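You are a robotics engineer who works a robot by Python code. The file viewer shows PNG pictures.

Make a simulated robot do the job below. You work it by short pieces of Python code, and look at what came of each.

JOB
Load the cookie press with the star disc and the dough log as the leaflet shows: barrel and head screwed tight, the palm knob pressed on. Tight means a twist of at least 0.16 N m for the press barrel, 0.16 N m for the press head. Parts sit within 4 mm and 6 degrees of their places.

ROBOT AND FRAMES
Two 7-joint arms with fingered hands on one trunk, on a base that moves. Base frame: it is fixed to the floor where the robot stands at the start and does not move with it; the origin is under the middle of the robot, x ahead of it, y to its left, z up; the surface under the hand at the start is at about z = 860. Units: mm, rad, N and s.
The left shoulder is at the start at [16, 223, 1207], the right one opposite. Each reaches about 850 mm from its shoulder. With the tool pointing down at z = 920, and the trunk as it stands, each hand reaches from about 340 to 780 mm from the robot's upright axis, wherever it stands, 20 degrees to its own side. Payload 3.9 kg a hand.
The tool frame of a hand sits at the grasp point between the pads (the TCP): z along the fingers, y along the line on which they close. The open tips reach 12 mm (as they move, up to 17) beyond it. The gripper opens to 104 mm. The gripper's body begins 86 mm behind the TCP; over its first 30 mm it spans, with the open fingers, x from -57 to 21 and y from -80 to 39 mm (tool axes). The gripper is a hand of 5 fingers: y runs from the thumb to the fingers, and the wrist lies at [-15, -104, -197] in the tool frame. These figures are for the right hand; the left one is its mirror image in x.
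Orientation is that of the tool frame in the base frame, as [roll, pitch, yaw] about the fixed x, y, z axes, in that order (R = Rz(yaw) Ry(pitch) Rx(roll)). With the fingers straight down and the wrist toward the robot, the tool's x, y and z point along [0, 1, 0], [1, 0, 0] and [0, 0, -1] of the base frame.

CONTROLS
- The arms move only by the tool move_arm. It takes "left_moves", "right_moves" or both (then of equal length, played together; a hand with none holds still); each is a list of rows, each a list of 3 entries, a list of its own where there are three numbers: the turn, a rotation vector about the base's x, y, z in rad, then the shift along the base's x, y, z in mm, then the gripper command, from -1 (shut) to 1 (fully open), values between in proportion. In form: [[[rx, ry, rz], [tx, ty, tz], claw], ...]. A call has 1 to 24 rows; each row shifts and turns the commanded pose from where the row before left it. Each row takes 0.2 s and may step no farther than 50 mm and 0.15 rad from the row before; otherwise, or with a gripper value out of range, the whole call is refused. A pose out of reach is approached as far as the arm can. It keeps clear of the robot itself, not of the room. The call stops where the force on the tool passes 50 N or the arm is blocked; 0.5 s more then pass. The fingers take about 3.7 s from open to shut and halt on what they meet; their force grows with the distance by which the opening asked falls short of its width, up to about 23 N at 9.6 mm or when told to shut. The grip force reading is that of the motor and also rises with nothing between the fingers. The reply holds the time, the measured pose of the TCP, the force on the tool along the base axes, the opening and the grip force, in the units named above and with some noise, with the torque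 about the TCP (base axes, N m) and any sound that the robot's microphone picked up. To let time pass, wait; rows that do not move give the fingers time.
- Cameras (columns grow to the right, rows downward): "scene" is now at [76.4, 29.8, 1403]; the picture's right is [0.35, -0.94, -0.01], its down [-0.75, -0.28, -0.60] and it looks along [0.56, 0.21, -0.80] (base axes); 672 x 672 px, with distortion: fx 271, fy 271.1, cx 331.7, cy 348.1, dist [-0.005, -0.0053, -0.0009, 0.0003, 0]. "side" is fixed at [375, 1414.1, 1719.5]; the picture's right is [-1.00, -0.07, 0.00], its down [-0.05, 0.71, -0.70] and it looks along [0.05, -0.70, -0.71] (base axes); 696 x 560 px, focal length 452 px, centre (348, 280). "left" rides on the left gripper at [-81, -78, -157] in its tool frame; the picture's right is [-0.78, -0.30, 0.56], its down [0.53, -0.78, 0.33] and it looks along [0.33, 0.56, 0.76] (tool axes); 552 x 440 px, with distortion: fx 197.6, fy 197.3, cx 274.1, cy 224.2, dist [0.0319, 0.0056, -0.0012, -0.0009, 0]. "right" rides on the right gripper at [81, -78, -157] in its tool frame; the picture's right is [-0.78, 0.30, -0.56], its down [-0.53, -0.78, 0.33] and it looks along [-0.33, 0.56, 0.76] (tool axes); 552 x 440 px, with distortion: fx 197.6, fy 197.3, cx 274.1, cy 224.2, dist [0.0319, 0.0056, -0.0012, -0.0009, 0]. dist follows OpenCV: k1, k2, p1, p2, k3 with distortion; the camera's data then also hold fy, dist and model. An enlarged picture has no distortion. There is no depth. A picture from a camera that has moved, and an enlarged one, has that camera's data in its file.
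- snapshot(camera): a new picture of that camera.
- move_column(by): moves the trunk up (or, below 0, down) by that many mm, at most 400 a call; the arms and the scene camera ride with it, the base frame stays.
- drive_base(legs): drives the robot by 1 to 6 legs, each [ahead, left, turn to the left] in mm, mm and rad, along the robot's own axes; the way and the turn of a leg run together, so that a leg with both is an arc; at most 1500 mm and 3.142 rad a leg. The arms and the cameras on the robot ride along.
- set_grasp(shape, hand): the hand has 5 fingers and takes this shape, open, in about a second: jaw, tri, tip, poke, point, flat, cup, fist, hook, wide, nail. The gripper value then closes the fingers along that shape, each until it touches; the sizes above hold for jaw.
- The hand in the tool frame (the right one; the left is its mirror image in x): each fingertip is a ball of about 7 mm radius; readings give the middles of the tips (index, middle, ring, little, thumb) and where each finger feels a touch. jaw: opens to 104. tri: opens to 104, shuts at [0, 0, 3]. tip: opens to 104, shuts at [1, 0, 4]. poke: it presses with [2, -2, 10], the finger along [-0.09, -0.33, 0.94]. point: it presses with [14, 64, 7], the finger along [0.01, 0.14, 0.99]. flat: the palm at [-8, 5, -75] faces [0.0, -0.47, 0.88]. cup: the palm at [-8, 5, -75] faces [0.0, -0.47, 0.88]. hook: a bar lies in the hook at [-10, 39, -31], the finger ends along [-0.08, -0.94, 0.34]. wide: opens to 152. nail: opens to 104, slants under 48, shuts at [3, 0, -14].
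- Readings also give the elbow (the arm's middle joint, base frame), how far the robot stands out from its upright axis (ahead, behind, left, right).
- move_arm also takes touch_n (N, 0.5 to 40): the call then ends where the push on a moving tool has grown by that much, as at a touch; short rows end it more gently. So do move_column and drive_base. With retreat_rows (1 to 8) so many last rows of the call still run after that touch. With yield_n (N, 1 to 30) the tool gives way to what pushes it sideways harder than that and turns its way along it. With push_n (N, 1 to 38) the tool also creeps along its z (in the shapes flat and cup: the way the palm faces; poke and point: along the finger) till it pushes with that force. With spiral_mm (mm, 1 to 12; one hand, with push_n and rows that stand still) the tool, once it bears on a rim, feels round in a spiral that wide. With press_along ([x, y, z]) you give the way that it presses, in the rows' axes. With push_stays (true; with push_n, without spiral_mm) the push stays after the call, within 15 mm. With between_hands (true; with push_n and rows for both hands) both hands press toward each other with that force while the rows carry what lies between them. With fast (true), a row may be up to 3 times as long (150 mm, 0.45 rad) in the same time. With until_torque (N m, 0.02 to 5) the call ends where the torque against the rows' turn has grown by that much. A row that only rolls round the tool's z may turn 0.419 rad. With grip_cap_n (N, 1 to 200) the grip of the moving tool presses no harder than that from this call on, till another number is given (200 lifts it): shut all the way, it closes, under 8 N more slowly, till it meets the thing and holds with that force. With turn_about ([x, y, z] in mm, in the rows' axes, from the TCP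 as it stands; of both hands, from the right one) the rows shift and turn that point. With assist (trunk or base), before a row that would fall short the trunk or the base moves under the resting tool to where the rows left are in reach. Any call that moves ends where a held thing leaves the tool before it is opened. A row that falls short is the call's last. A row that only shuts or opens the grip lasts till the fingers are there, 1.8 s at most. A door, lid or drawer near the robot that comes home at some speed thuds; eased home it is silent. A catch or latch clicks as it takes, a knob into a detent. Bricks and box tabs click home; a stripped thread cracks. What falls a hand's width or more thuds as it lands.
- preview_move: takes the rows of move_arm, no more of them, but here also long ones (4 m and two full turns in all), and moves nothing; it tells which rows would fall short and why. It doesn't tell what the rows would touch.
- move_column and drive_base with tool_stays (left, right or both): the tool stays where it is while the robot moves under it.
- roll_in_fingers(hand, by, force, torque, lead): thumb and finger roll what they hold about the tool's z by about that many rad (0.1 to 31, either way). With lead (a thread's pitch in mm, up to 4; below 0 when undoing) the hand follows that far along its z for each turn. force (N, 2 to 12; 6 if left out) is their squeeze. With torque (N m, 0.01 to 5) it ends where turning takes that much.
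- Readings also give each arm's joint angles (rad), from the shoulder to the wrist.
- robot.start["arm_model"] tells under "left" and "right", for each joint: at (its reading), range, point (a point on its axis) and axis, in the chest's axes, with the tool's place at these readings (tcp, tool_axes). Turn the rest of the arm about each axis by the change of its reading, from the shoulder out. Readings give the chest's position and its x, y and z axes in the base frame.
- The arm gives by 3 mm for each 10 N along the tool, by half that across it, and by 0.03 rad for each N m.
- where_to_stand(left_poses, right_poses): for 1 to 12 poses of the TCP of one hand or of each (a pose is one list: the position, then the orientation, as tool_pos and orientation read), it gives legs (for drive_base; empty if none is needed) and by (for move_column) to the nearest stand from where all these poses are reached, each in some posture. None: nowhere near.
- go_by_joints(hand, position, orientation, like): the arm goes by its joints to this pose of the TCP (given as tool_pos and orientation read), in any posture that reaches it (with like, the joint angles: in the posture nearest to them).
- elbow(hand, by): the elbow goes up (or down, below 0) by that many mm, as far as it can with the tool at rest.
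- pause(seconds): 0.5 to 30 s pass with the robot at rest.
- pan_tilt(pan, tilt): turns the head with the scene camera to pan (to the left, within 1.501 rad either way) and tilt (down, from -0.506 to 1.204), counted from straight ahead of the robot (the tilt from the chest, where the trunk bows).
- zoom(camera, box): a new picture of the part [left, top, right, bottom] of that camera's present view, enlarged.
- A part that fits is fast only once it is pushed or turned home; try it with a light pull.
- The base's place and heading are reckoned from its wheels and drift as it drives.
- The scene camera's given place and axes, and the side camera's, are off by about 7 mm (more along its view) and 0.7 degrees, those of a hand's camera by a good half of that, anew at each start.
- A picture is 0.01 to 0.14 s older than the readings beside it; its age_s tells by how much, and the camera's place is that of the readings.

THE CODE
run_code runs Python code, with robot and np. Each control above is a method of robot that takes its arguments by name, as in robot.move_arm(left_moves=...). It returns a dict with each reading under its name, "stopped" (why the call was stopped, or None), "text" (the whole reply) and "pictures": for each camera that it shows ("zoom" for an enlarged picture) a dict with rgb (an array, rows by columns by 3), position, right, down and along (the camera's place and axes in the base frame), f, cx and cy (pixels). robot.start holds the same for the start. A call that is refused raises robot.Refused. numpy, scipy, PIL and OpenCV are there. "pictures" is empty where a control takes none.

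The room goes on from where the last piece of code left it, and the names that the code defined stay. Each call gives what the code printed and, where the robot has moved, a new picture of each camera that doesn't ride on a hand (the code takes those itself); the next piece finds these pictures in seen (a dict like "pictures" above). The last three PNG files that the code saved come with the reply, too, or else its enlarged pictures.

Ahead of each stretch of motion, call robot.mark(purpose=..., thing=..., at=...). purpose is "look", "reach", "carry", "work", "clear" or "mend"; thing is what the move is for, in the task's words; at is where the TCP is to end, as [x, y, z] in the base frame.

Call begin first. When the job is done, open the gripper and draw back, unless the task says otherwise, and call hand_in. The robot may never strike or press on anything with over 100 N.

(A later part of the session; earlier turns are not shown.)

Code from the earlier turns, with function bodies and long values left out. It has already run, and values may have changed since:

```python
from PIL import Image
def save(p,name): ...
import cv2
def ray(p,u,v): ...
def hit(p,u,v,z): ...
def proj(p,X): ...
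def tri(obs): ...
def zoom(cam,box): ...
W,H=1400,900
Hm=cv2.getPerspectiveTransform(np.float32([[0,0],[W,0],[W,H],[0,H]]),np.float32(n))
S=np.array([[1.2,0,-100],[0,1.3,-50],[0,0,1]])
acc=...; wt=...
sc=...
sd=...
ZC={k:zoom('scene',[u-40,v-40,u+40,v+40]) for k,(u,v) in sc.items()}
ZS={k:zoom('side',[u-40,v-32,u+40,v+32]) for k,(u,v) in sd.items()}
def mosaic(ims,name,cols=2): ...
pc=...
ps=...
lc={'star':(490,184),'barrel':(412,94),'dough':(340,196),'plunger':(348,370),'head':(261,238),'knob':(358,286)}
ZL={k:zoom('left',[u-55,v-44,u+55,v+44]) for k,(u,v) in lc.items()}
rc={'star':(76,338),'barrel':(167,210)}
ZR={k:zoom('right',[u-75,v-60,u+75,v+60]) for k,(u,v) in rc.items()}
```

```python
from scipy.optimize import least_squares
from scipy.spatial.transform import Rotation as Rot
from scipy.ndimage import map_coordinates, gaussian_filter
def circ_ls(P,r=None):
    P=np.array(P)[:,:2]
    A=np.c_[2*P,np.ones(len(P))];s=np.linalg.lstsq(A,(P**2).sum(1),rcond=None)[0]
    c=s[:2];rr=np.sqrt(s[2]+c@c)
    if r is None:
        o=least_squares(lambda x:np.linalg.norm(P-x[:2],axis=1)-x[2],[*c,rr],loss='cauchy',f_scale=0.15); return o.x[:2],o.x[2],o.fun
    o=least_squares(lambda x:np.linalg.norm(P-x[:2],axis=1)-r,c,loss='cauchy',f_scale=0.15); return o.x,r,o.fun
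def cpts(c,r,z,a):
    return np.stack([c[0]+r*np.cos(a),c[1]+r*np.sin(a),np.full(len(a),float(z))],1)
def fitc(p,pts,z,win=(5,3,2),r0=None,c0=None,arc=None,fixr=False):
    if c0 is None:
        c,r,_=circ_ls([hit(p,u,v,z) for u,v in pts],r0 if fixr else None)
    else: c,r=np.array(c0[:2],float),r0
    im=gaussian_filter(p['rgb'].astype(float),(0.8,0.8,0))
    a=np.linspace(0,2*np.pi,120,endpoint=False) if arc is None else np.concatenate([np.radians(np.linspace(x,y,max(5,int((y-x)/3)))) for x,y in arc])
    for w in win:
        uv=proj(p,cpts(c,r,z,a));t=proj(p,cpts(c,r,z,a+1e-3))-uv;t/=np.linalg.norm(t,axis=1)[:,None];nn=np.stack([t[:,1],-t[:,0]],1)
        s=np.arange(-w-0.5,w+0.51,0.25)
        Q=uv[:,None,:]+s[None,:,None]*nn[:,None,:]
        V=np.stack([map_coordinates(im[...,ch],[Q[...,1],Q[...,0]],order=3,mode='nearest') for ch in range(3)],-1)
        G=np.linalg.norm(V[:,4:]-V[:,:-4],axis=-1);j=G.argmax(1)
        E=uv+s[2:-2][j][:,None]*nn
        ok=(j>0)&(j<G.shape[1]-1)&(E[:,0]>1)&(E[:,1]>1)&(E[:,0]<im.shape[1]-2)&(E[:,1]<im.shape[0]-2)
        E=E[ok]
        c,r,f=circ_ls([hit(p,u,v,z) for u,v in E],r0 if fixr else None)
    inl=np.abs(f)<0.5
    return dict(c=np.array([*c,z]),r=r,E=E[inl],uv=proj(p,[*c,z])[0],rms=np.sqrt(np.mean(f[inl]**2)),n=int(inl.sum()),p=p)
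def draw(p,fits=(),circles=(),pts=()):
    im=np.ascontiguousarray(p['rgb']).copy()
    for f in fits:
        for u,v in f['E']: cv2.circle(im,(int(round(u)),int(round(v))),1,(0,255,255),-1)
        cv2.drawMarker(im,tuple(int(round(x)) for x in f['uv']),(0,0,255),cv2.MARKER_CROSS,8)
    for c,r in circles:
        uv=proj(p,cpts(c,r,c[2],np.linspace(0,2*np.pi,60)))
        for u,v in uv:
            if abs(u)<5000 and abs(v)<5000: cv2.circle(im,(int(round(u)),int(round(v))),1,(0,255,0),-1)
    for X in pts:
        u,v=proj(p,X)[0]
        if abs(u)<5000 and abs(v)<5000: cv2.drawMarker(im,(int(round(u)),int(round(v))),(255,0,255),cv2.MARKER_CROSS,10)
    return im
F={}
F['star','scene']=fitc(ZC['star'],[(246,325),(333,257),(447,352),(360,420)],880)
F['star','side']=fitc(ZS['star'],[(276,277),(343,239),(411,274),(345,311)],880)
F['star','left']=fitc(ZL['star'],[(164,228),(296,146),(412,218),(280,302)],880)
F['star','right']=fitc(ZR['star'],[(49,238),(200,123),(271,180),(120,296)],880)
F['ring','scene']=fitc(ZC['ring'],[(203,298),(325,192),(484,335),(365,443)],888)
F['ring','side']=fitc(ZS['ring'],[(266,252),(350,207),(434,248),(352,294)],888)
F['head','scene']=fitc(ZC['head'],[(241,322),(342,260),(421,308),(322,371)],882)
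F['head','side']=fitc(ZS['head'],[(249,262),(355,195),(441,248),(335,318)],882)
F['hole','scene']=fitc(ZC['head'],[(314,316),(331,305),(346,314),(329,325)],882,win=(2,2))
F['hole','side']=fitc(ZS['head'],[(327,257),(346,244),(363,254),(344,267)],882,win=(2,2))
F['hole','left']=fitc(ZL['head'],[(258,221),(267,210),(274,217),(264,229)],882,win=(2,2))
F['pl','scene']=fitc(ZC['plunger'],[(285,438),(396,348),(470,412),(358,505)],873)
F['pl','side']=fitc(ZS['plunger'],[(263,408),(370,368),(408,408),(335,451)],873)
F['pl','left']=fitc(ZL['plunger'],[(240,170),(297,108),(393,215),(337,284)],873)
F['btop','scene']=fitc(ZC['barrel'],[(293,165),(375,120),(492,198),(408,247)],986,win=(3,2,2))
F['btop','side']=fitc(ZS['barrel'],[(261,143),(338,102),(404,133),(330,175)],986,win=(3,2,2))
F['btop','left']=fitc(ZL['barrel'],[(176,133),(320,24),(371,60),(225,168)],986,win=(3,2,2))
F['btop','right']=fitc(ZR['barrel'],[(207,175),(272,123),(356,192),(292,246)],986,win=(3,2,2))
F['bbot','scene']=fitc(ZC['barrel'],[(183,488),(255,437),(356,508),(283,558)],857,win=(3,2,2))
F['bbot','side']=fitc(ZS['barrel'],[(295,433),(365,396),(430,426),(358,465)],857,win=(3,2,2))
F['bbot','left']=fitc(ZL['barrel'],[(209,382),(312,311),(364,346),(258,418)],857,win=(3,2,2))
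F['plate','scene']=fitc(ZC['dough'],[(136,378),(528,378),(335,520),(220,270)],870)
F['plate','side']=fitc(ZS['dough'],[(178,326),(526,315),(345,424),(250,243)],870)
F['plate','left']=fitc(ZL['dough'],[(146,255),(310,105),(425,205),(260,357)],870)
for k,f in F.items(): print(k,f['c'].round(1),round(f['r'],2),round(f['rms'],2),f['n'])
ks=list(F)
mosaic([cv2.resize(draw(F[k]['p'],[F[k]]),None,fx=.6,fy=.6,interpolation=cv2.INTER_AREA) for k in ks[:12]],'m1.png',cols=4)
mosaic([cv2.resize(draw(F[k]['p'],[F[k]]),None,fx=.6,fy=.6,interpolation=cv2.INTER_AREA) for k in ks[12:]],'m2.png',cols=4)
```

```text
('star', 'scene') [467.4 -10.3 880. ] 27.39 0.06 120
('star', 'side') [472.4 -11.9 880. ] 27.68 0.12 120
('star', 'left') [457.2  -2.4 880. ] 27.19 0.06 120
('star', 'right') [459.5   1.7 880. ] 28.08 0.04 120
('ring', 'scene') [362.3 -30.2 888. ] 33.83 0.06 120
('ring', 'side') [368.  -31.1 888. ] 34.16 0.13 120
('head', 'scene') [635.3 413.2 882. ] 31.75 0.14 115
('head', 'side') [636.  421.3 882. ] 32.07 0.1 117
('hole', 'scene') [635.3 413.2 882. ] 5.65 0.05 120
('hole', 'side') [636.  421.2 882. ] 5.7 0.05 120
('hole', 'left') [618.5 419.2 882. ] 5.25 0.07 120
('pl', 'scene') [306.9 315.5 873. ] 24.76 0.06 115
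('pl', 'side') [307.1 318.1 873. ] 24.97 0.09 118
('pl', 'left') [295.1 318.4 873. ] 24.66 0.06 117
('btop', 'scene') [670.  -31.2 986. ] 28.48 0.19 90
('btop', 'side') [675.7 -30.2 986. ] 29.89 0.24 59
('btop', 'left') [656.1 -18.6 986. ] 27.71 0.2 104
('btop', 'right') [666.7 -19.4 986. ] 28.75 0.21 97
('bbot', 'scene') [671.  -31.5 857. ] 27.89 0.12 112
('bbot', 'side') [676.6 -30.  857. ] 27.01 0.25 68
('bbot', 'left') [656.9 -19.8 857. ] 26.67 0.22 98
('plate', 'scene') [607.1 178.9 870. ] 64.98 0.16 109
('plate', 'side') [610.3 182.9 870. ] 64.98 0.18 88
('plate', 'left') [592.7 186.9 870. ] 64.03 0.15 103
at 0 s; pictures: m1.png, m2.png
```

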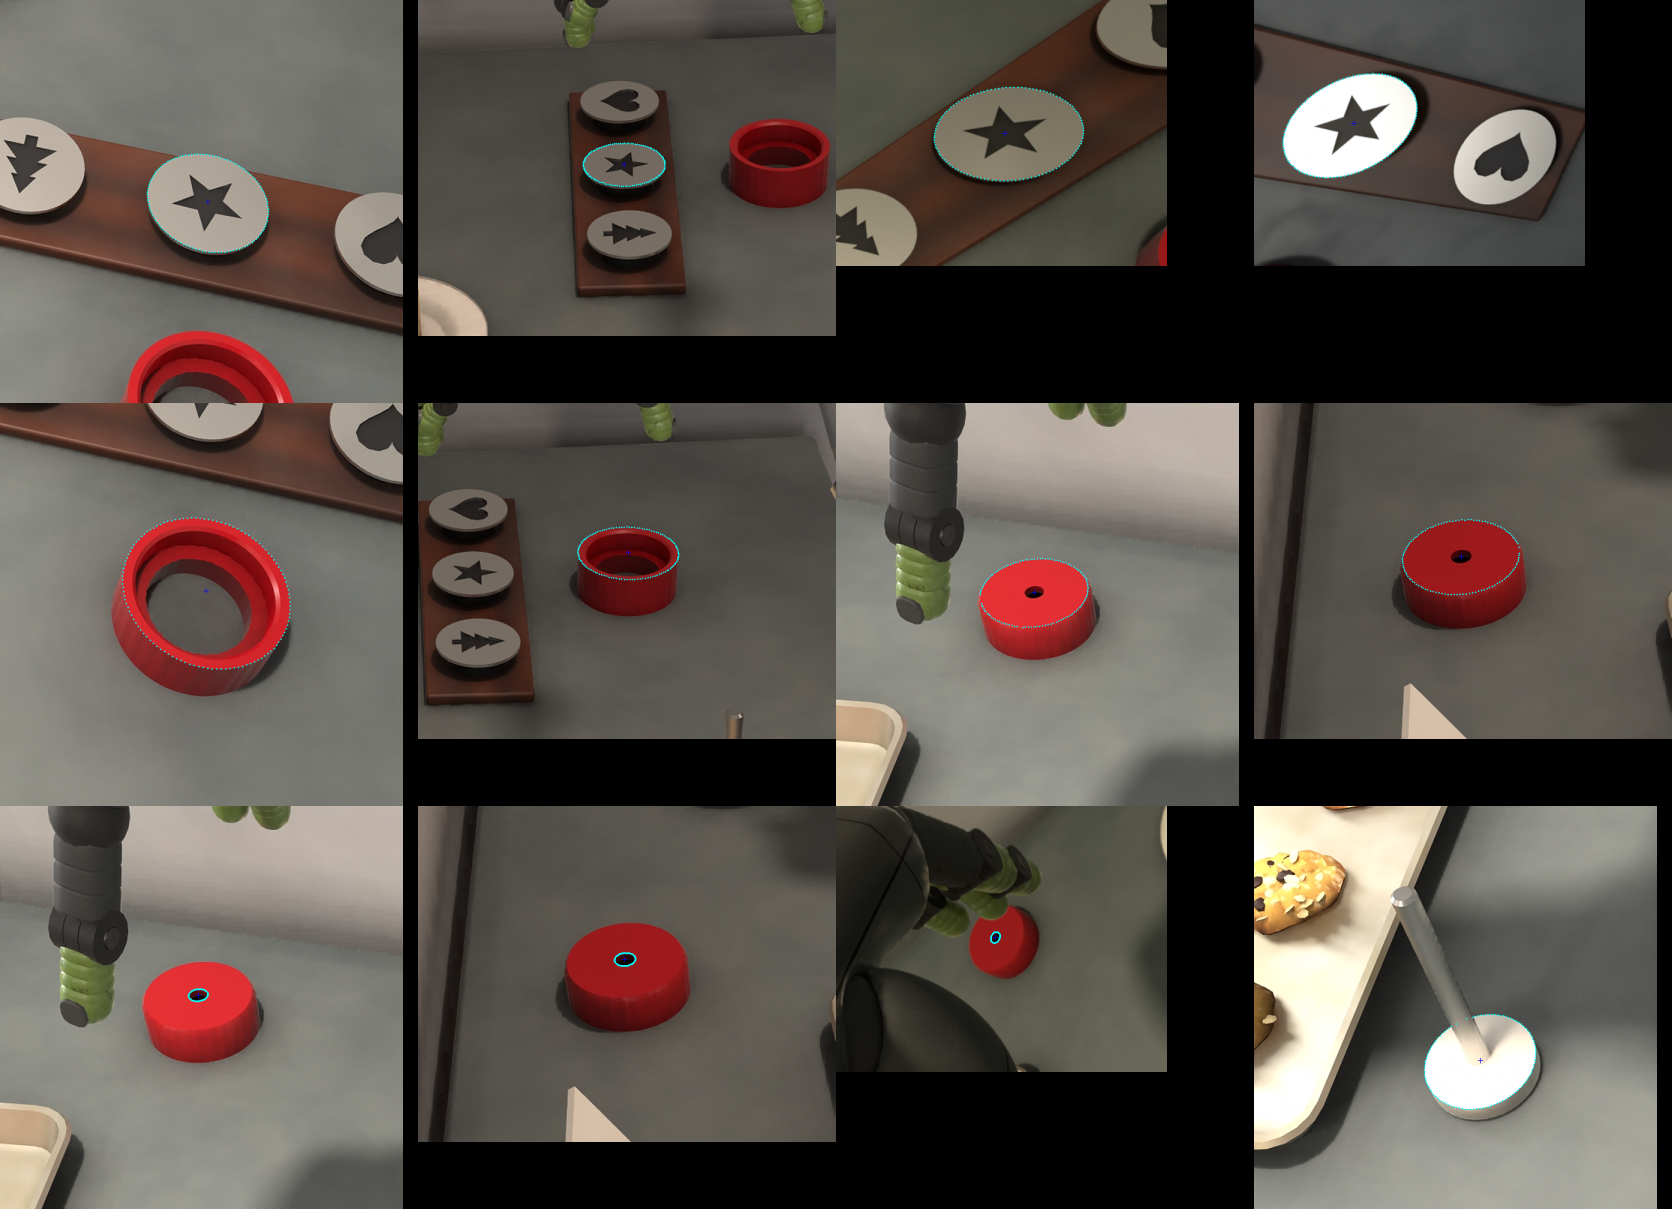

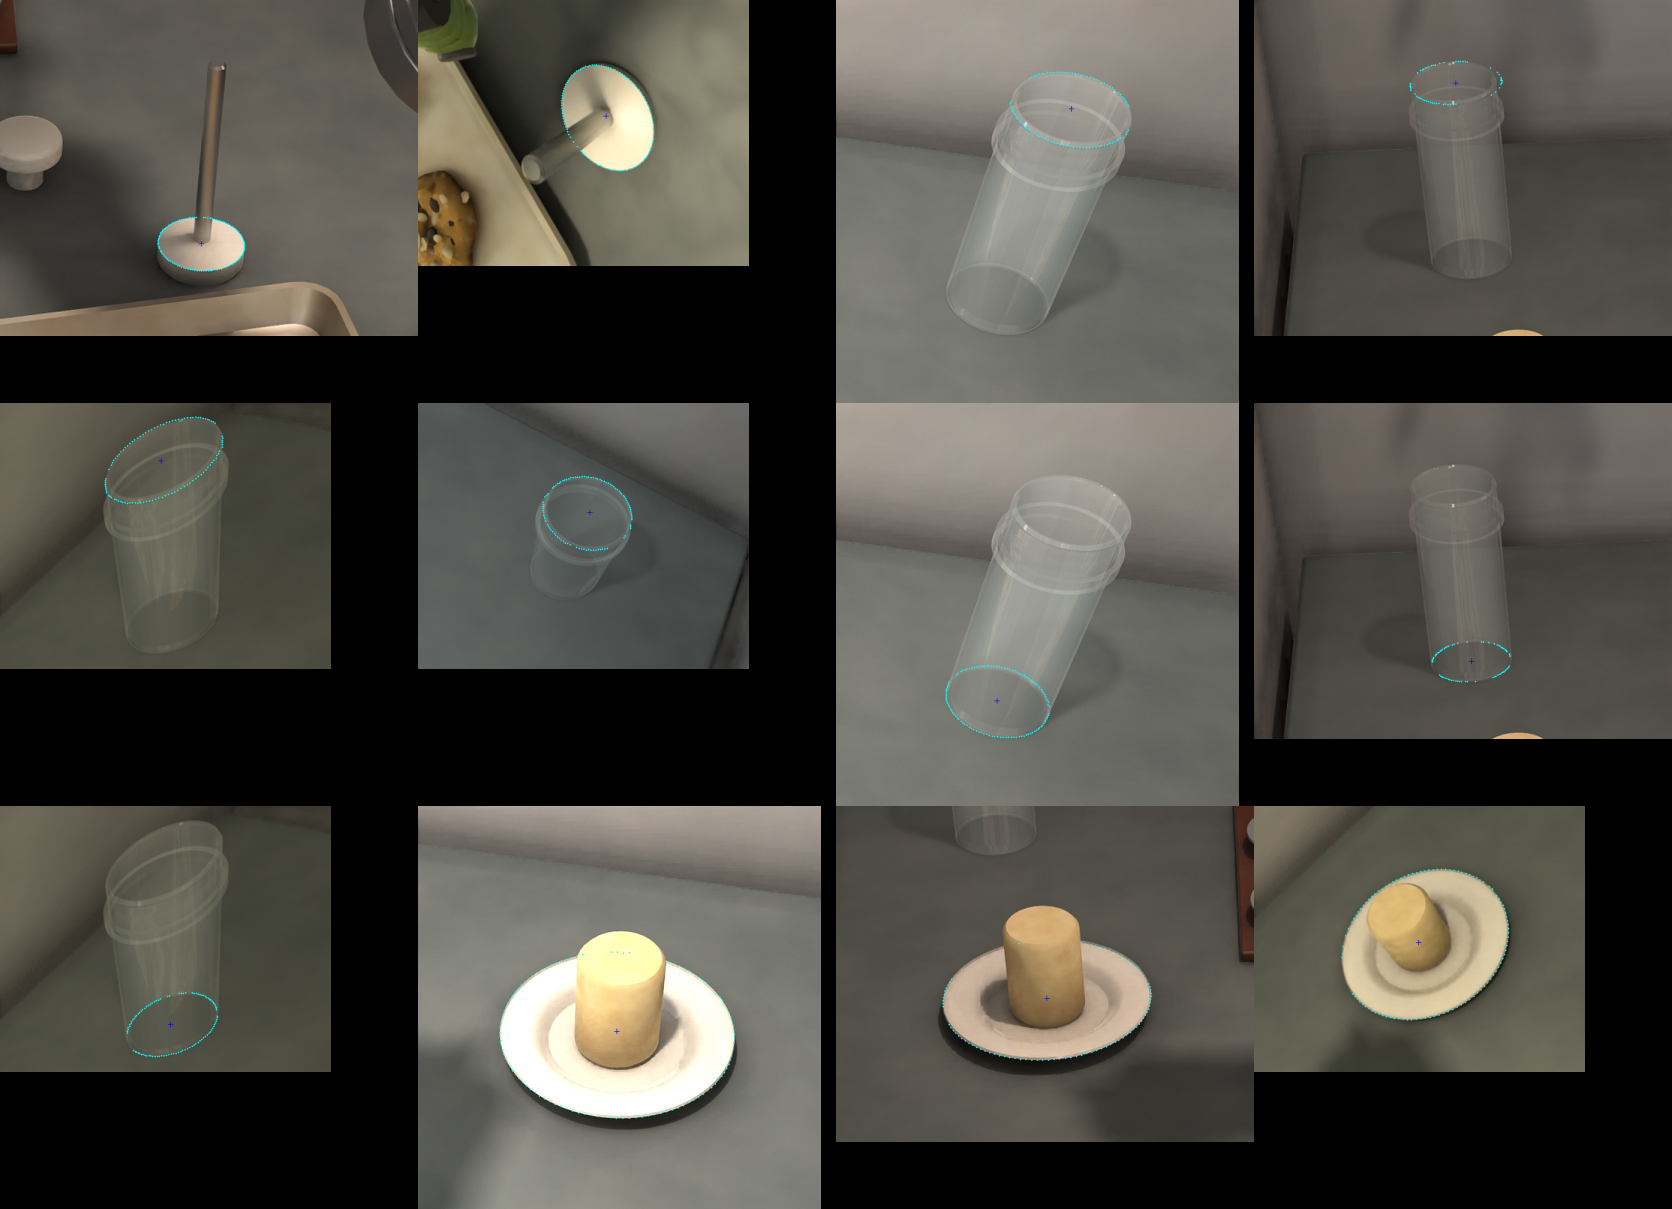

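```python
S0=robot.start
def Rm(o): return Rot.from_euler('xyz',o).as_matrix()
for i in range(3):
    r=robot.snapshot(camera='right'); print({k:v for k,v in r.items() if k not in('pictures',)}, r['pictures']['right']['position'],r['pictures']['right']['along'])
P0={c:robot.snapshot(camera=c)['pictures'][c] for c in ['scene','side','left','right']}
SZ={'scene':(672,672),'side':(696,560),'left':(552,440),'right':(552,440)}
def zat(cam,X,half,p=None):
    if p is None: p=robot.snapshot(camera=cam)['pictures'][cam]
    u,v=proj(p,X)[0];w,h=SZ[cam];hv=half*h/w
    u=np.clip(u,half,w-half);v=np.clip(v,hv,h-hv)
    z=zoom(cam,[u-half,v-hv,u+half,v+hv]);z['cam']=cam;return z
TL=np.array(S0['left_tool_pos']);TR=np.array(S0['right_tool_pos'])
ZH={('L','scene'):zat('scene',TL,56),('R','scene'):zat('scene',TR,56),('L','side'):zat('side',TL,58),('R','side'):zat('side',TR,58),('L','left'):zat('left',TL,100),('R','right'):zat('right',TR,100)}
tipsR=np.array([[6,59,3],[-11,59,4],[-28,60,0],[-43,57,-19],[0,-59.5,2]],float);tipsL=tipsR*[-1,1,1]
WL=TL+tipsL@Rm(S0['left_orientation']).T;WR=TR+tipsR@Rm(S0['right_orientation']).T
ims=[draw(ZH[k],pts=WL if k[0]=='L' else WR) for k in ZH]
mosaic(ims[:4],'m1.png');mosaic(ims[4:],'m2.png')
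```

```text
{'stopped': None, 'text': 'taken', 'taken': ''} [ 509.3  -60.5 1303.8] [ 0.5544 -0.3344 -0.7621]
{'stopped': None, 'text': 'taken', 'taken': ''} [ 509.3  -60.5 1303.8] [ 0.5544 -0.3344 -0.7621]
{'stopped': None, 'text': 'taken', 'taken': ''} [ 509.3  -60.5 1303.8] [ 0.5544 -0.3344 -0.7621]
at 0 s; pictures: m1.png, m2.png
```

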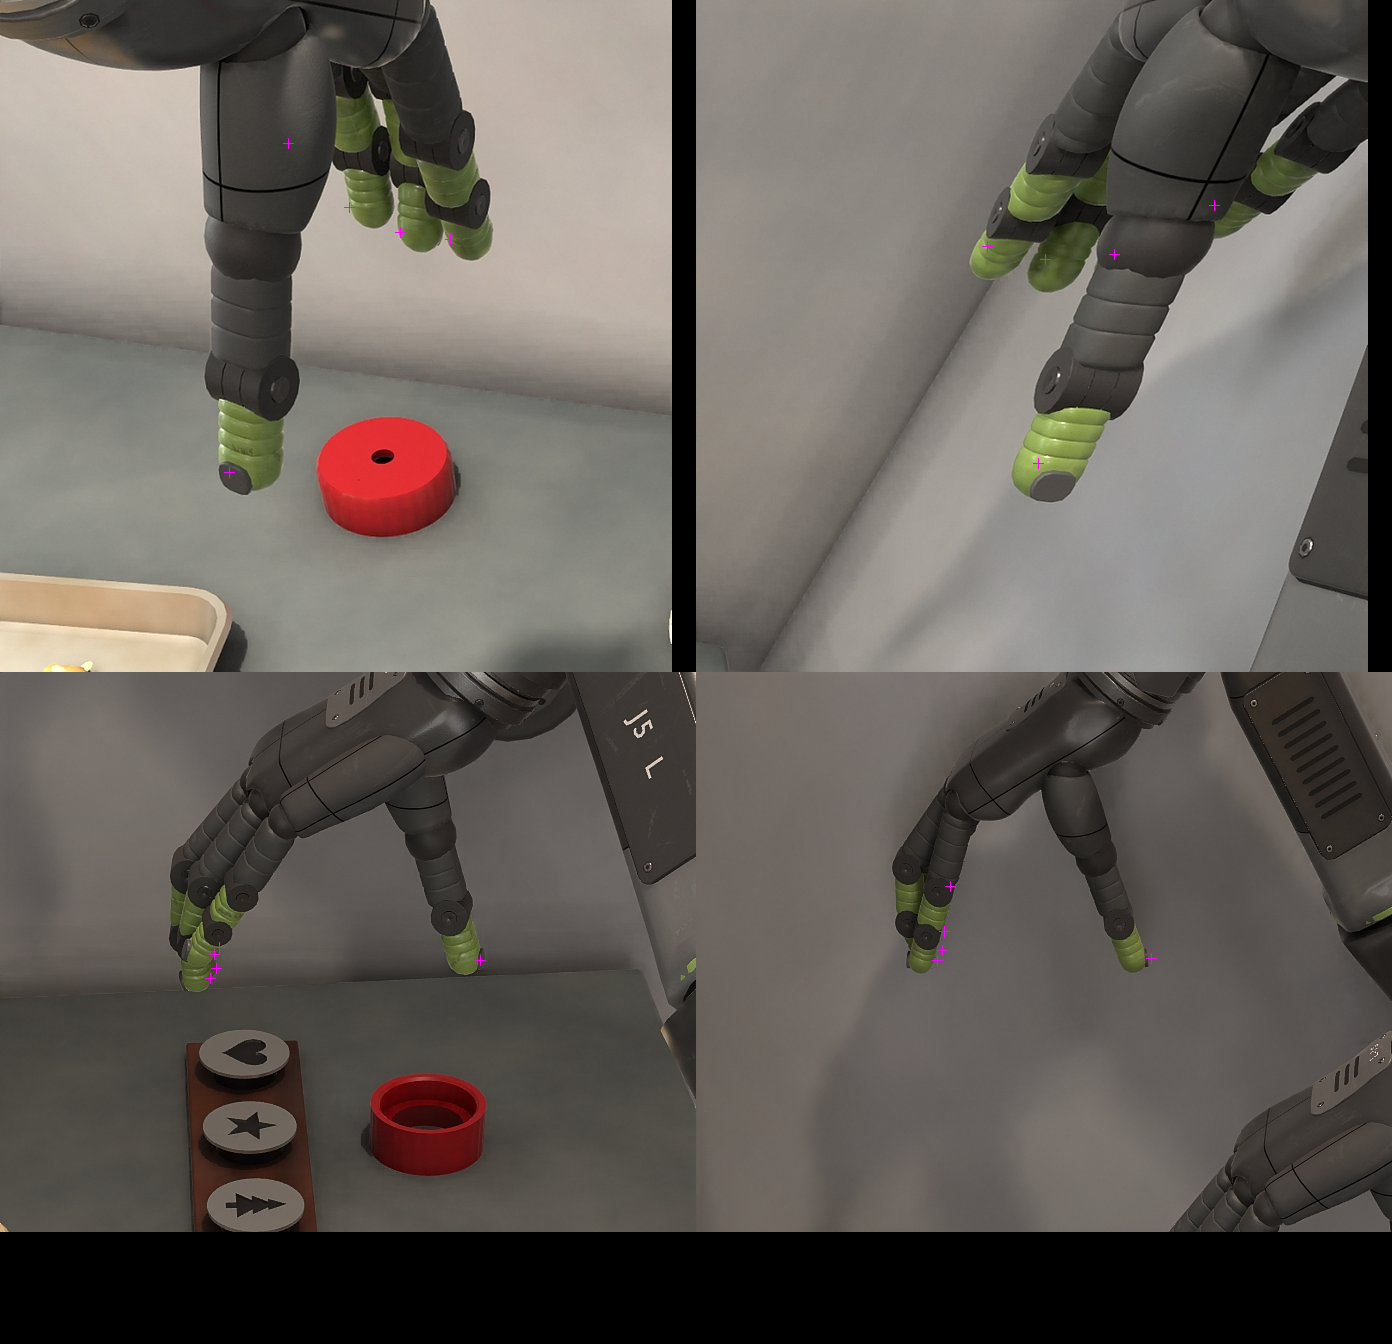

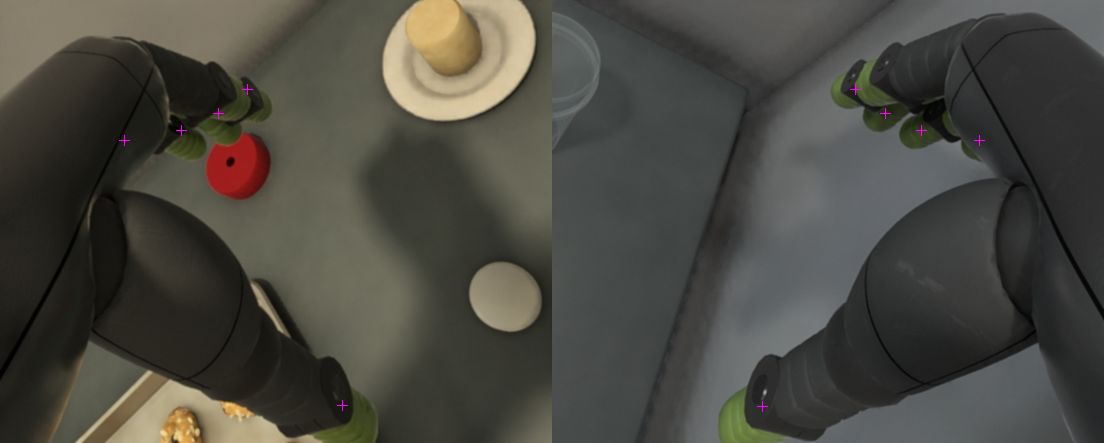

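```python
print('wall floor',hit(P0['scene'],414,545,0),hit(P0['scene'],420,545,80))
print('table corners',hit(P0['scene'],519,518,858),hit(P0['scene'],484,291,858),hit(P0['scene'],300,470,858),hit(P0['scene'],200,252,858))
TZ={}
for hn,Wp,hc in (('L',WL,'left'),('R',WR,'right')):
    for cam,half in (('scene',28),('side',22),(hc,40)):
        for nm,i in (('f',1),('t',4)):
            TZ[hn,cam,nm]=zat(cam,Wp[i],half,P0[cam])
mosaic([TZ[k]['rgb'] for k in TZ if k[0]=='L'],'m1.png',cols=2)
mosaic([TZ[k]['rgb'] for k in TZ if k[0]=='R'],'m2.png',cols=2)
save(zoom('side',[200,0,560,290]),'m3.png')
```

```text
wall floor [ 207.66408044 -280.77673316    0.        ] [ 208.39545516 -285.35127363   80.        ]
table corners [ 226.92490828 -252.99098636  858.        ] [ 811.02192306 -174.73964678  858.        ] [167.53095696 131.18342295 858.        ] [685.84144121 745.15044913 858.        ]
at 0 s; pictures: m3.png
```

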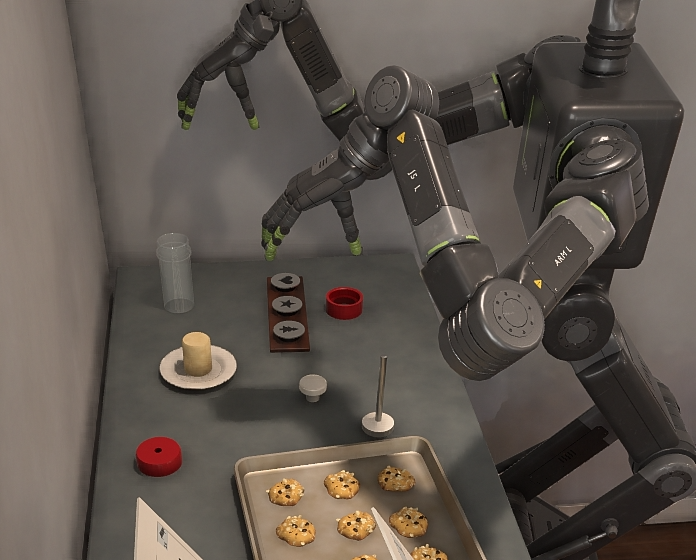

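View /workdir/runs/start0/m1.png

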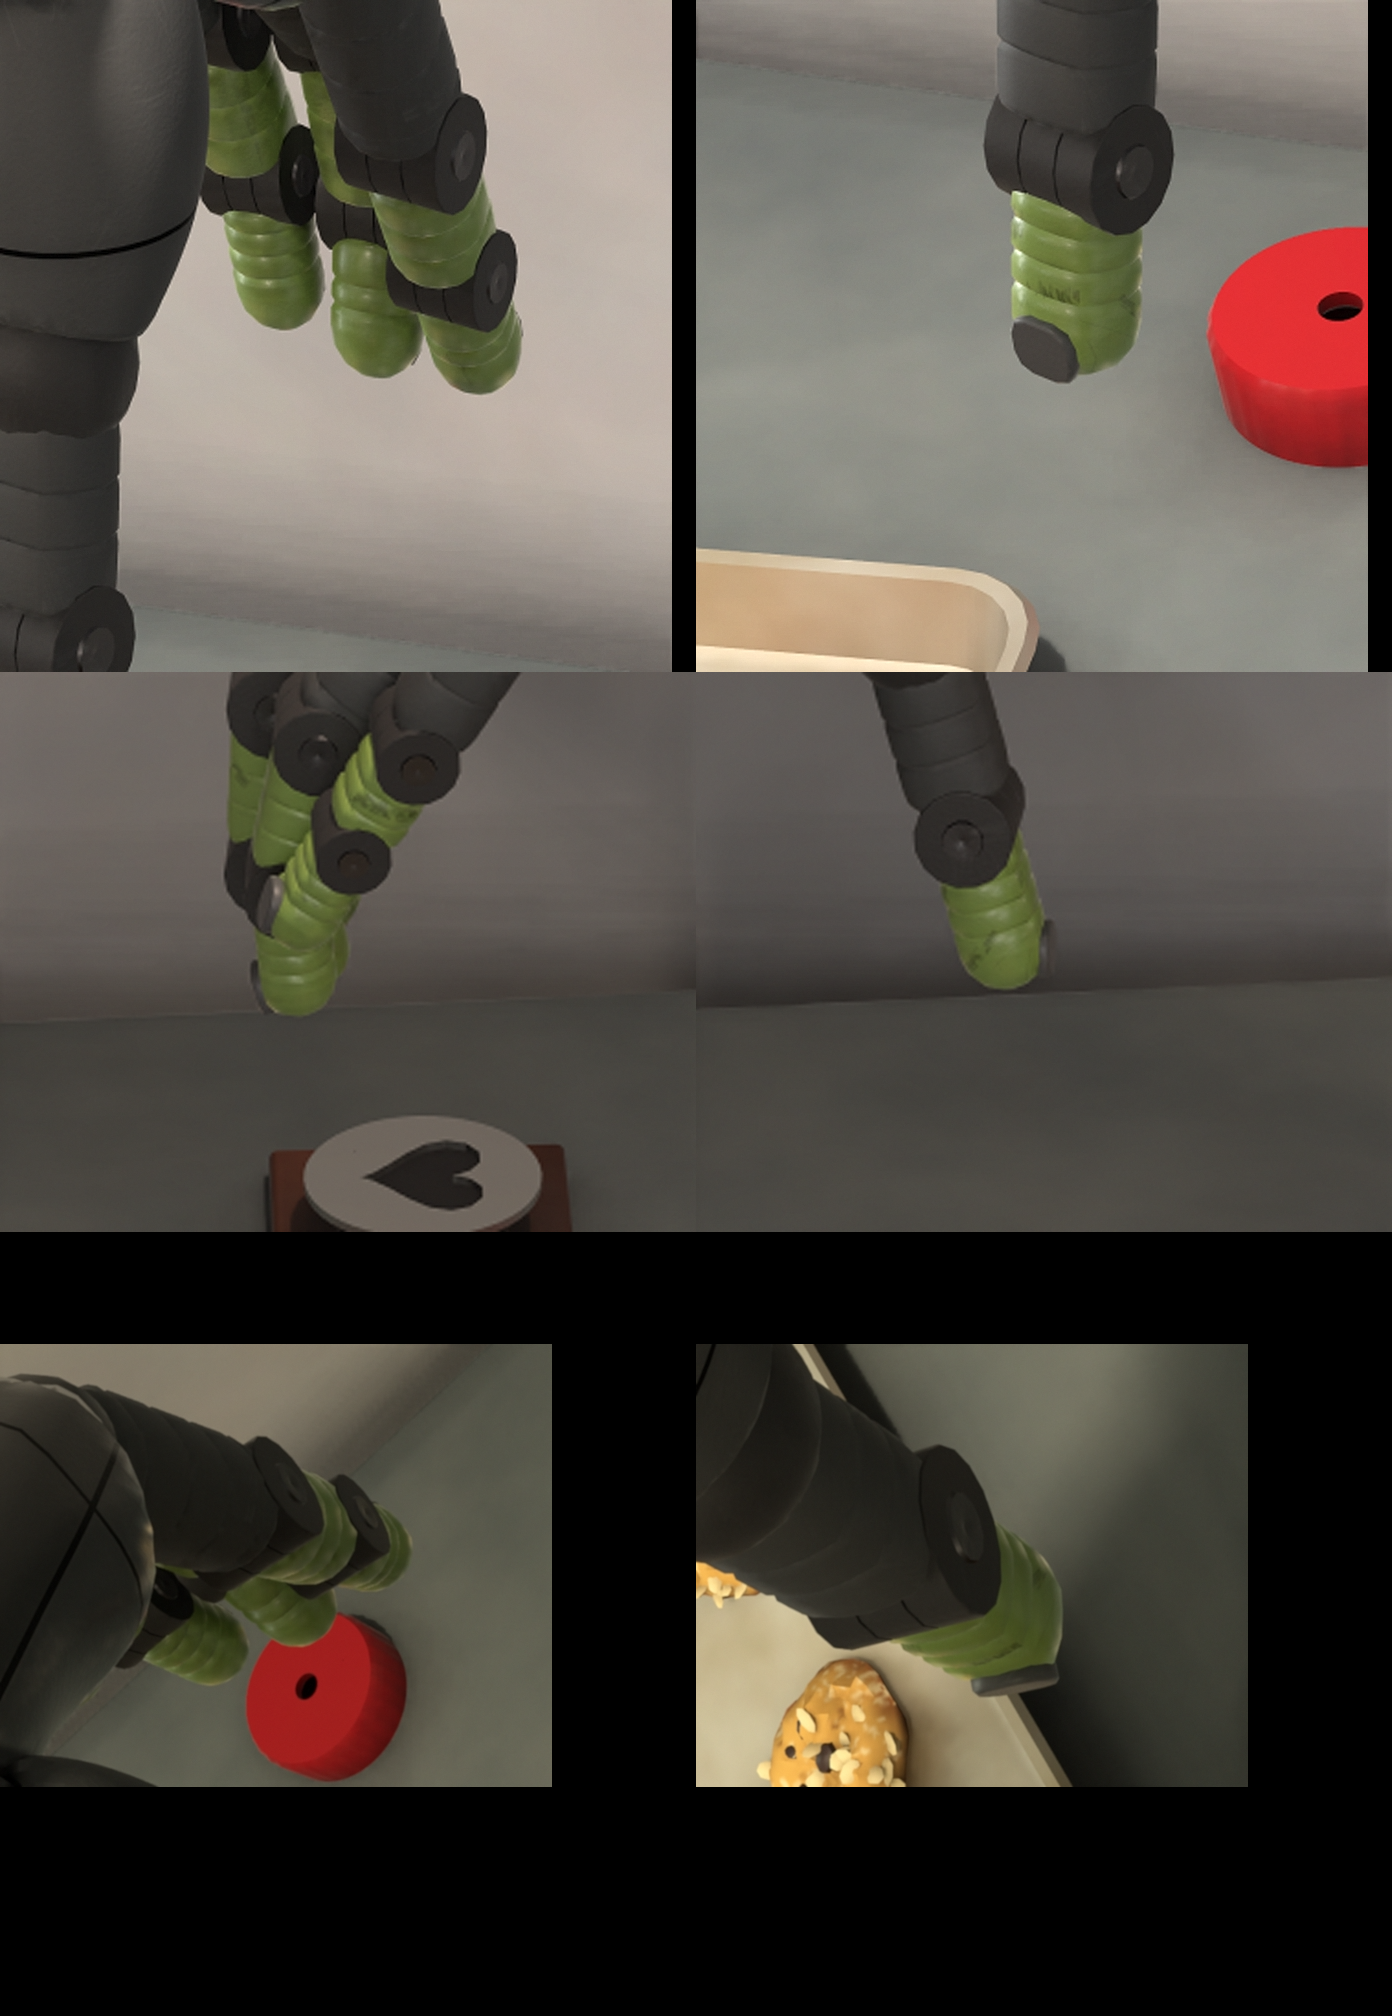

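View /workdir/runs/start0/m2.png

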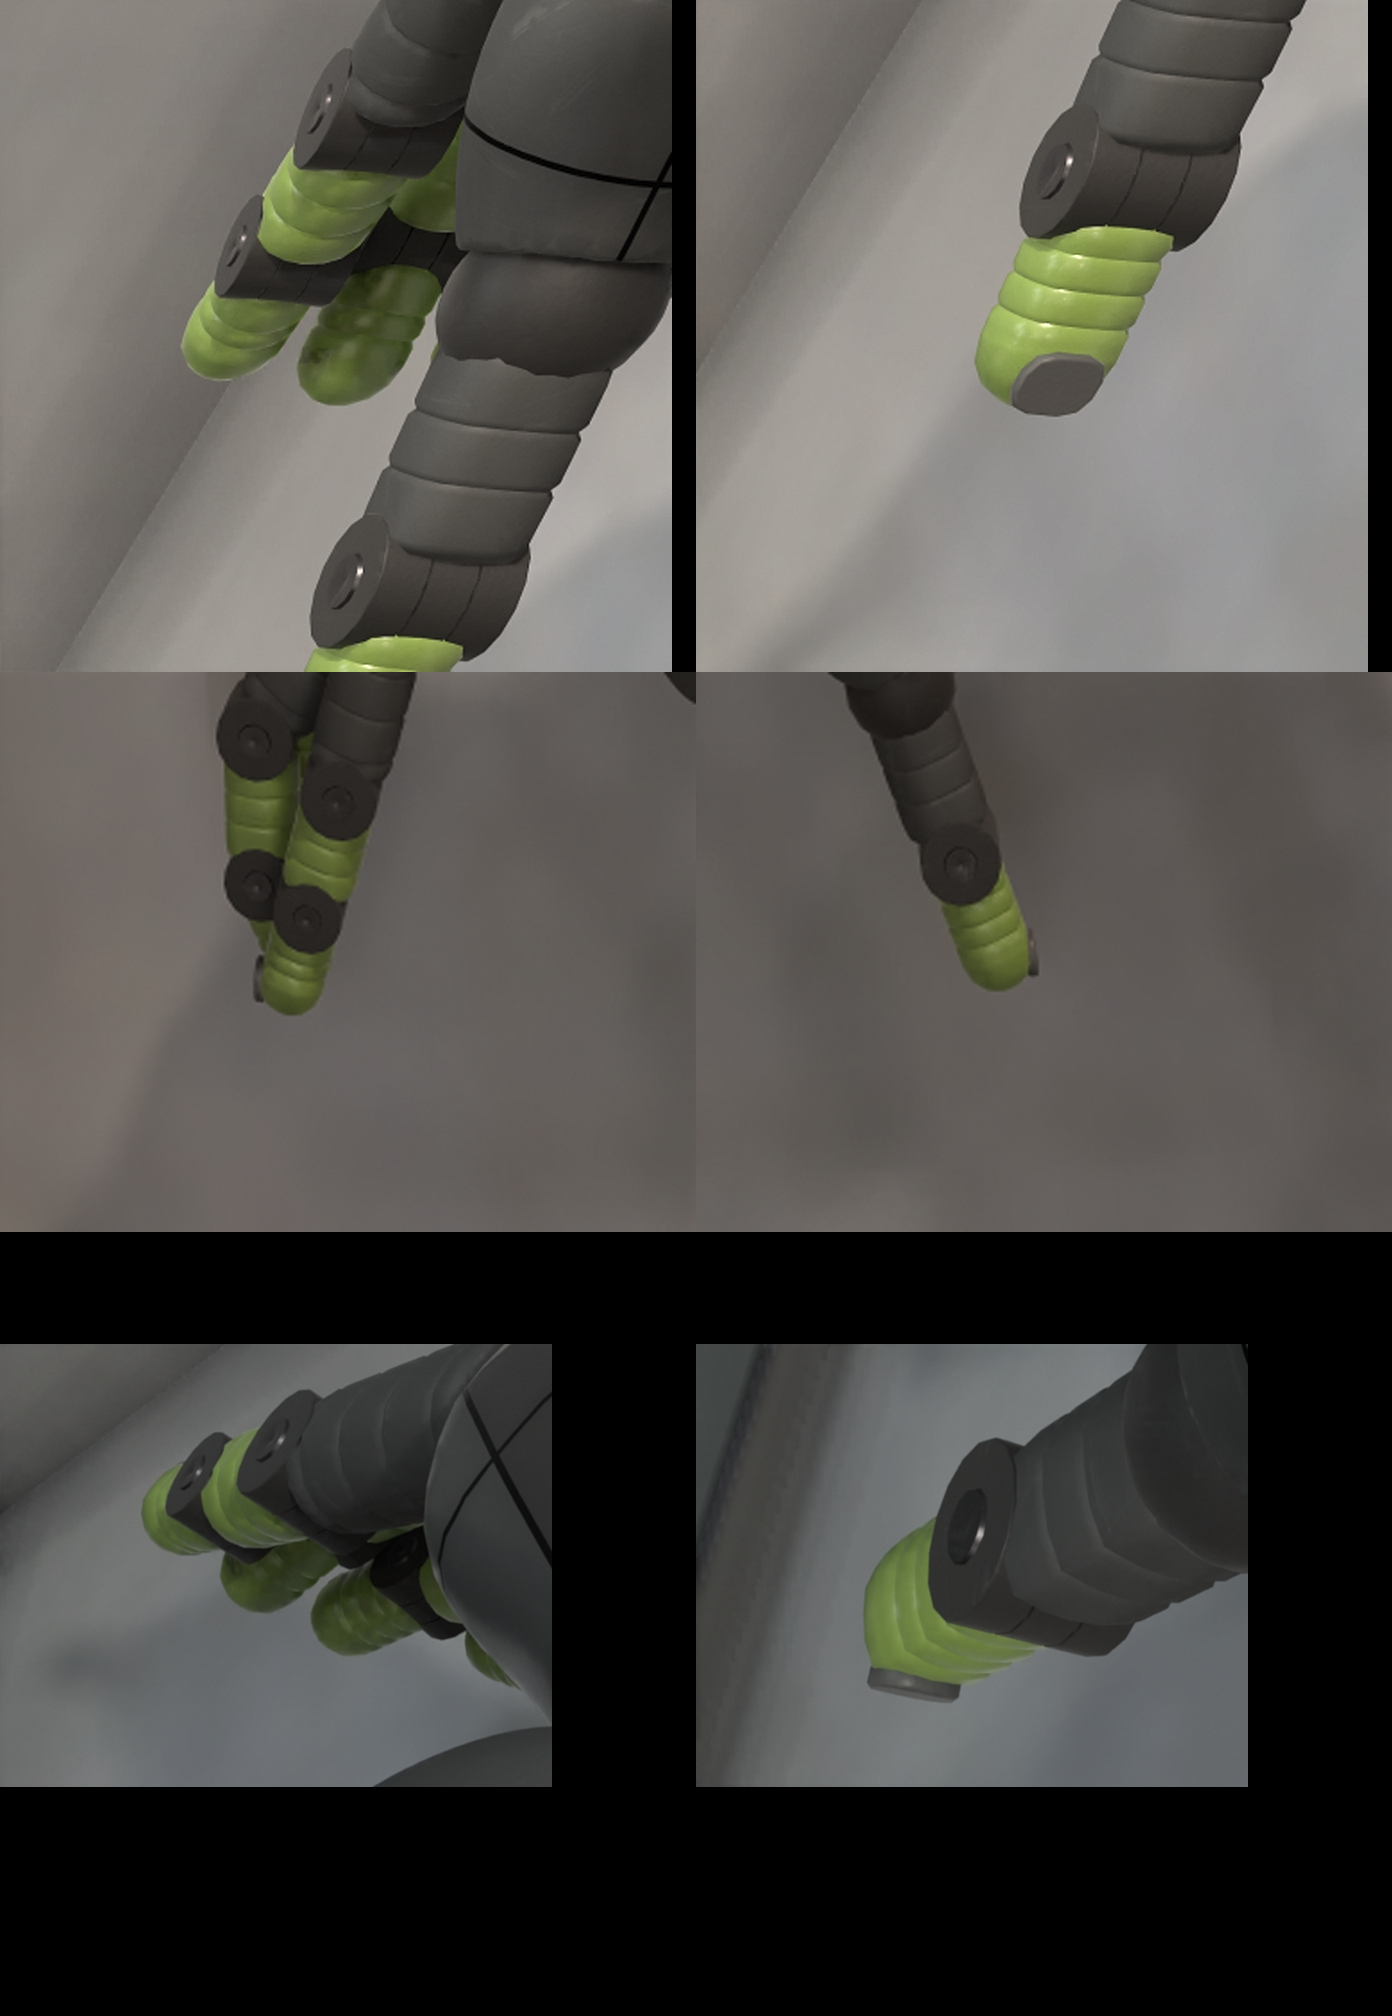

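```python
CAMS=['scene','side','left','right']
CAL={c:np.zeros(6) for c in CAMS}
def camR(p): 
    R=np.stack([p['right'],p['down'],p['along']],1).astype(float);U,_,V=np.linalg.svd(R);return U@V
def cor(p,cam=None,cal=None):
    cam=cam or p['cam'];x=(cal or CAL)[cam];R=camR(p)
    q=dict(p);q['position']=np.array(p['position'])+R@x[:3];R2=R@Rot.from_rotvec(x[3:]).as_matrix()
    q['right'],q['down'],q['along']=R2.T;q['raw']=p;q['cam']=cam;return q
OBS=[]  # dict(cam,o,R,d(cam frame),id,sig(mm),T)
def addobs(p,cam,uv,id,sig=0.3,T=None):
    p=p.get('raw',p);o,d=ray(p,*uv);R=camR(p)
    OBS.append(dict(cam=cam,o=o,R=R,d=R.T@d,id=id,sig=sig,T=T))
for (k,c),f in F.items():
    if k=='head' or (k,c)==('btop','side'): continue
    addobs(f['p'],c,f['uv'],k,0.6 if k[0]=='b' else 0.25)
addobs(ZS['barrel'],'side',(332.5,138),'btop',0.6)
addobs(ZC['plunger'],'scene',(248,148),'rod');addobs(ZS['plunger'],'side',(362,108),'rod',.5);addobs(ZL['plunger'],'left',(189,281),'rod',.5)
TL0=(Rm(S0['left_orientation']),TL);TR0=(Rm(S0['right_orientation']),TR)
MIR=np.diag([-1.,1,1])
hl={('L','scene','f'):dict(index=(476,348),middle=(376,331),ringf=(280,286),pip=(462,157),dip=(497,283)),
('L','scene','t'):dict(thumb=(380,320),hub=(439,172)),('L','side','f'):dict(ringf=(297,307)),('L','side','t'):dict(thumb=(306,276)),
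('L','left','f'):dict(index=(365,201),middle=(290,257),ringf=(204,297),pip=(287,140),dip=(366,170)),('L','left','t'):dict(thumb=(299,268),hub=(270,182)),
('R','scene','f'):dict(index=(233,335),middle=(352,357),pip=(321,108),dip=(237,246)),('R','scene','t'):dict(thumb=(352,352),hub=(361,170)),
('R','side','f'):dict(index=(293,313),pip=(338,130),dip=(306,246)),('R','side','t'):dict(thumb=(300,285),hub=(264,191)),
('R','right','f'):dict(index=(187,166),middle=(265,223),ringf=(354,268),pip=(273,95),dip=(193,129)),('R','right','t'):dict(thumb=(236,268),hub=(271,183))}
for k,dd in hl.items():
    T=(TL0[0]@MIR,TL0[1]) if k[0]=='L' else TR0
    for n_,uv in dd.items(): addobs(TZ[k],k[1],uv,'t_'+n_,0.4 if n_ in('pip','dip','hub') else 0.7,T)
PRI={'t_index':([6.2,58.7,3],.5),'t_middle':([-11,59,4.2],.5),'t_ringf':([-27.8,60,0],.5),'t_thumb':([0,-59.5,2.2],.5)}
EXTRA=[lambda X:(X['rod'][:2]-X['pl'][:2])/0.2,lambda X:(X['btop'][:2]-X['bbot'][:2])/0.2]
PT={}
def BA(verbose=True):
    ids=sorted({o['id'] for o in OBS});nc=len(CAMS)
    def un(x): return {c:x[6*i:6*i+6] for i,c in enumerate(CAMS)},{k:x[6*nc+3*i:6*nc+3*i+3] for i,k in enumerate(ids)}
    def ro(cal,X):
        Rc={c:Rot.from_rotvec(cal[c][3:]).as_matrix() for c in CAMS};out=[]
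        for o in OBS:
            P=X[o['id']]
            if o['T'] is not None: P=o['T'][0]@P+o['T'][1]
            v=Rc[o['cam']].T@(o['R'].T@(P-o['o'])-cal[o['cam']][:3]);out.append(v-o['d']*(v@o['d']))
        return np.array(out)
    sg=np.array([o['sig'] for o in OBS])[:,None]
    def f(x):
        cal,X=un(x);r=[(ro(cal,X)/sg).ravel()]
        for c in CAMS:
            s=0.55 if c in('left','right') else 1
            r.append(cal[c]/(s*np.array([5,5,8,.009,.009,.009])))
        for k,(m,s) in PRI.items(): r.append((X[k]-m)/s)
        for e in EXTRA: r.append(np.atleast_1d(e(X)))
        return np.concatenate(r)
    x0=np.concatenate([CAL[c] for c in CAMS]+[PT.get(k,np.zeros(3) if k.startswith('t_') else np.array([450,100,880.])) for k in ids])
    o=least_squares(f,x0,x_scale='jac');cal,X=un(o.x);CAL.update(cal);PT.update(X)
    sd_=np.sqrt(np.diag(np.linalg.pinv(o.jac.T@o.jac)));_,SD=un(sd_)
    if verbose:
        for c in CAMS: print(c,CAL[c][:3].round(1),np.degrees(CAL[c][3:]).round(2))
        for k in ids: print(k,PT[k].round(1),SD[k].round(1))
        e=np.linalg.norm(ro(cal,X),axis=1);print('rms',np.sqrt((e**2).mean()),[(OBS[i]['cam'],OBS[i]['id'],round(e[i],1)) for i in np.argsort(-e)[:8]])
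BA()
for (k,c),f in F.items():
    q=cor(f['p'],c);cc,rr,_=circ_ls([hit(q,u,v,PT[k][2] if k in PT else PT['hole'][2]) for u,v in f['E']]);print(k,c,cc.round(1),round(rr,2))
```

```text
scene [-2.5  4.5 -3.4] [ 0.28 -0.15 -0.54]
side [ 0.7 -0.5  3.6] [0.02 0.14 0.45]
left [-2.7 -3.6 -3. ] [ 0.71 -0.1  -0.12]
right [ 2.  -1.4  7.5] [-0.21  0.2  -0.59]
bbot [666.9 -26.1 861.6] [0.7 0.5 0.9]
btop [666.8 -26.1 989.5] [0.7 0.5 0.7]
hole [630.6 419.1 883.1] [0.8 0.7 0.8]
pl [302.  317.9 872.4] [0.7 0.6 0.7]
plate [603.  183.4 872.4] [0.7 0.4 0.7]
ring [360.1 -28.1 889.3] [0.6 0.4 0.8]
rod [302.  318.  994.2] [0.6 0.6 0.7]
star [464.1  -7.  883.3] [0.6 0.4 0.7]
t_dip [ 14.4  51.9 -12.5] [0.4 0.6 0.5]
t_hub [ 10.3 -53.8 -19.2] [0.4 0.5 0.5]
t_index [ 6.1 58.5  3.1] [0.4 0.4 0.4]
t_middle [-11.1  59.2   4. ] [0.4 0.4 0.4]
t_pip [ 16.3  43.3 -36.4] [0.4 0.6 0.5]
t_ringf [-27.8  59.9   0.1] [0.4 0.4 0.4]
t_thumb [ -0.1 -59.6   2.4] [0.4 0.4 0.4]
rms 0.3490084735016803 [('side', 't_index', np.float64(1.1)), ('left', 't_index', np.float64(0.9)), ('left', 't_middle', np.float64(0.7)), ('left', 't_ringf', np.float64(0.7)), ('side', 't_thumb', np.float64(0.6)), ('scene', 'bbot', np.float64(0.6)), ('side', 't_ringf', np.float64(0.6)), ('side', 't_thumb', np.float64(0.5))]
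star scene [464.1  -7.1] 27.4
star side [464.  -7.] 27.52
star left [464.  -7.] 27.51
star right [464.1  -7. ] 27.55
ring scene [360.1 -28.1] 33.93
ring side [360. -28.] 34.02
head scene [630.5 419. ] 31.92
head side [630.6 419.1] 32.0
hole scene [630.5 419.1] 5.68
hole side [630.6 419. ] 5.68
hole left [630.6 419.1] 5.35
pl scene [302. 318.] 24.86
pl side [301.9 317.9] 24.91
pl left [302.  317.7] 24.92
btop scene [667.1 -26.2] 28.69
btop side [665.5 -26.5] 29.73
btop left [666.8 -26.2] 28.59
btop right [666.7 -26.1] 27.92
bbot scene [667.6 -26.5] 27.96
bbot side [666.8 -25.8] 26.89
bbot left [666.3 -26. ] 27.1
plate scene [603.1 183.4] 65.16
plate side [602.7 183.6] 64.66
plate left [602.9 183.3] 65.2
at 0 s; pictures: none, as the robot has not moved
```

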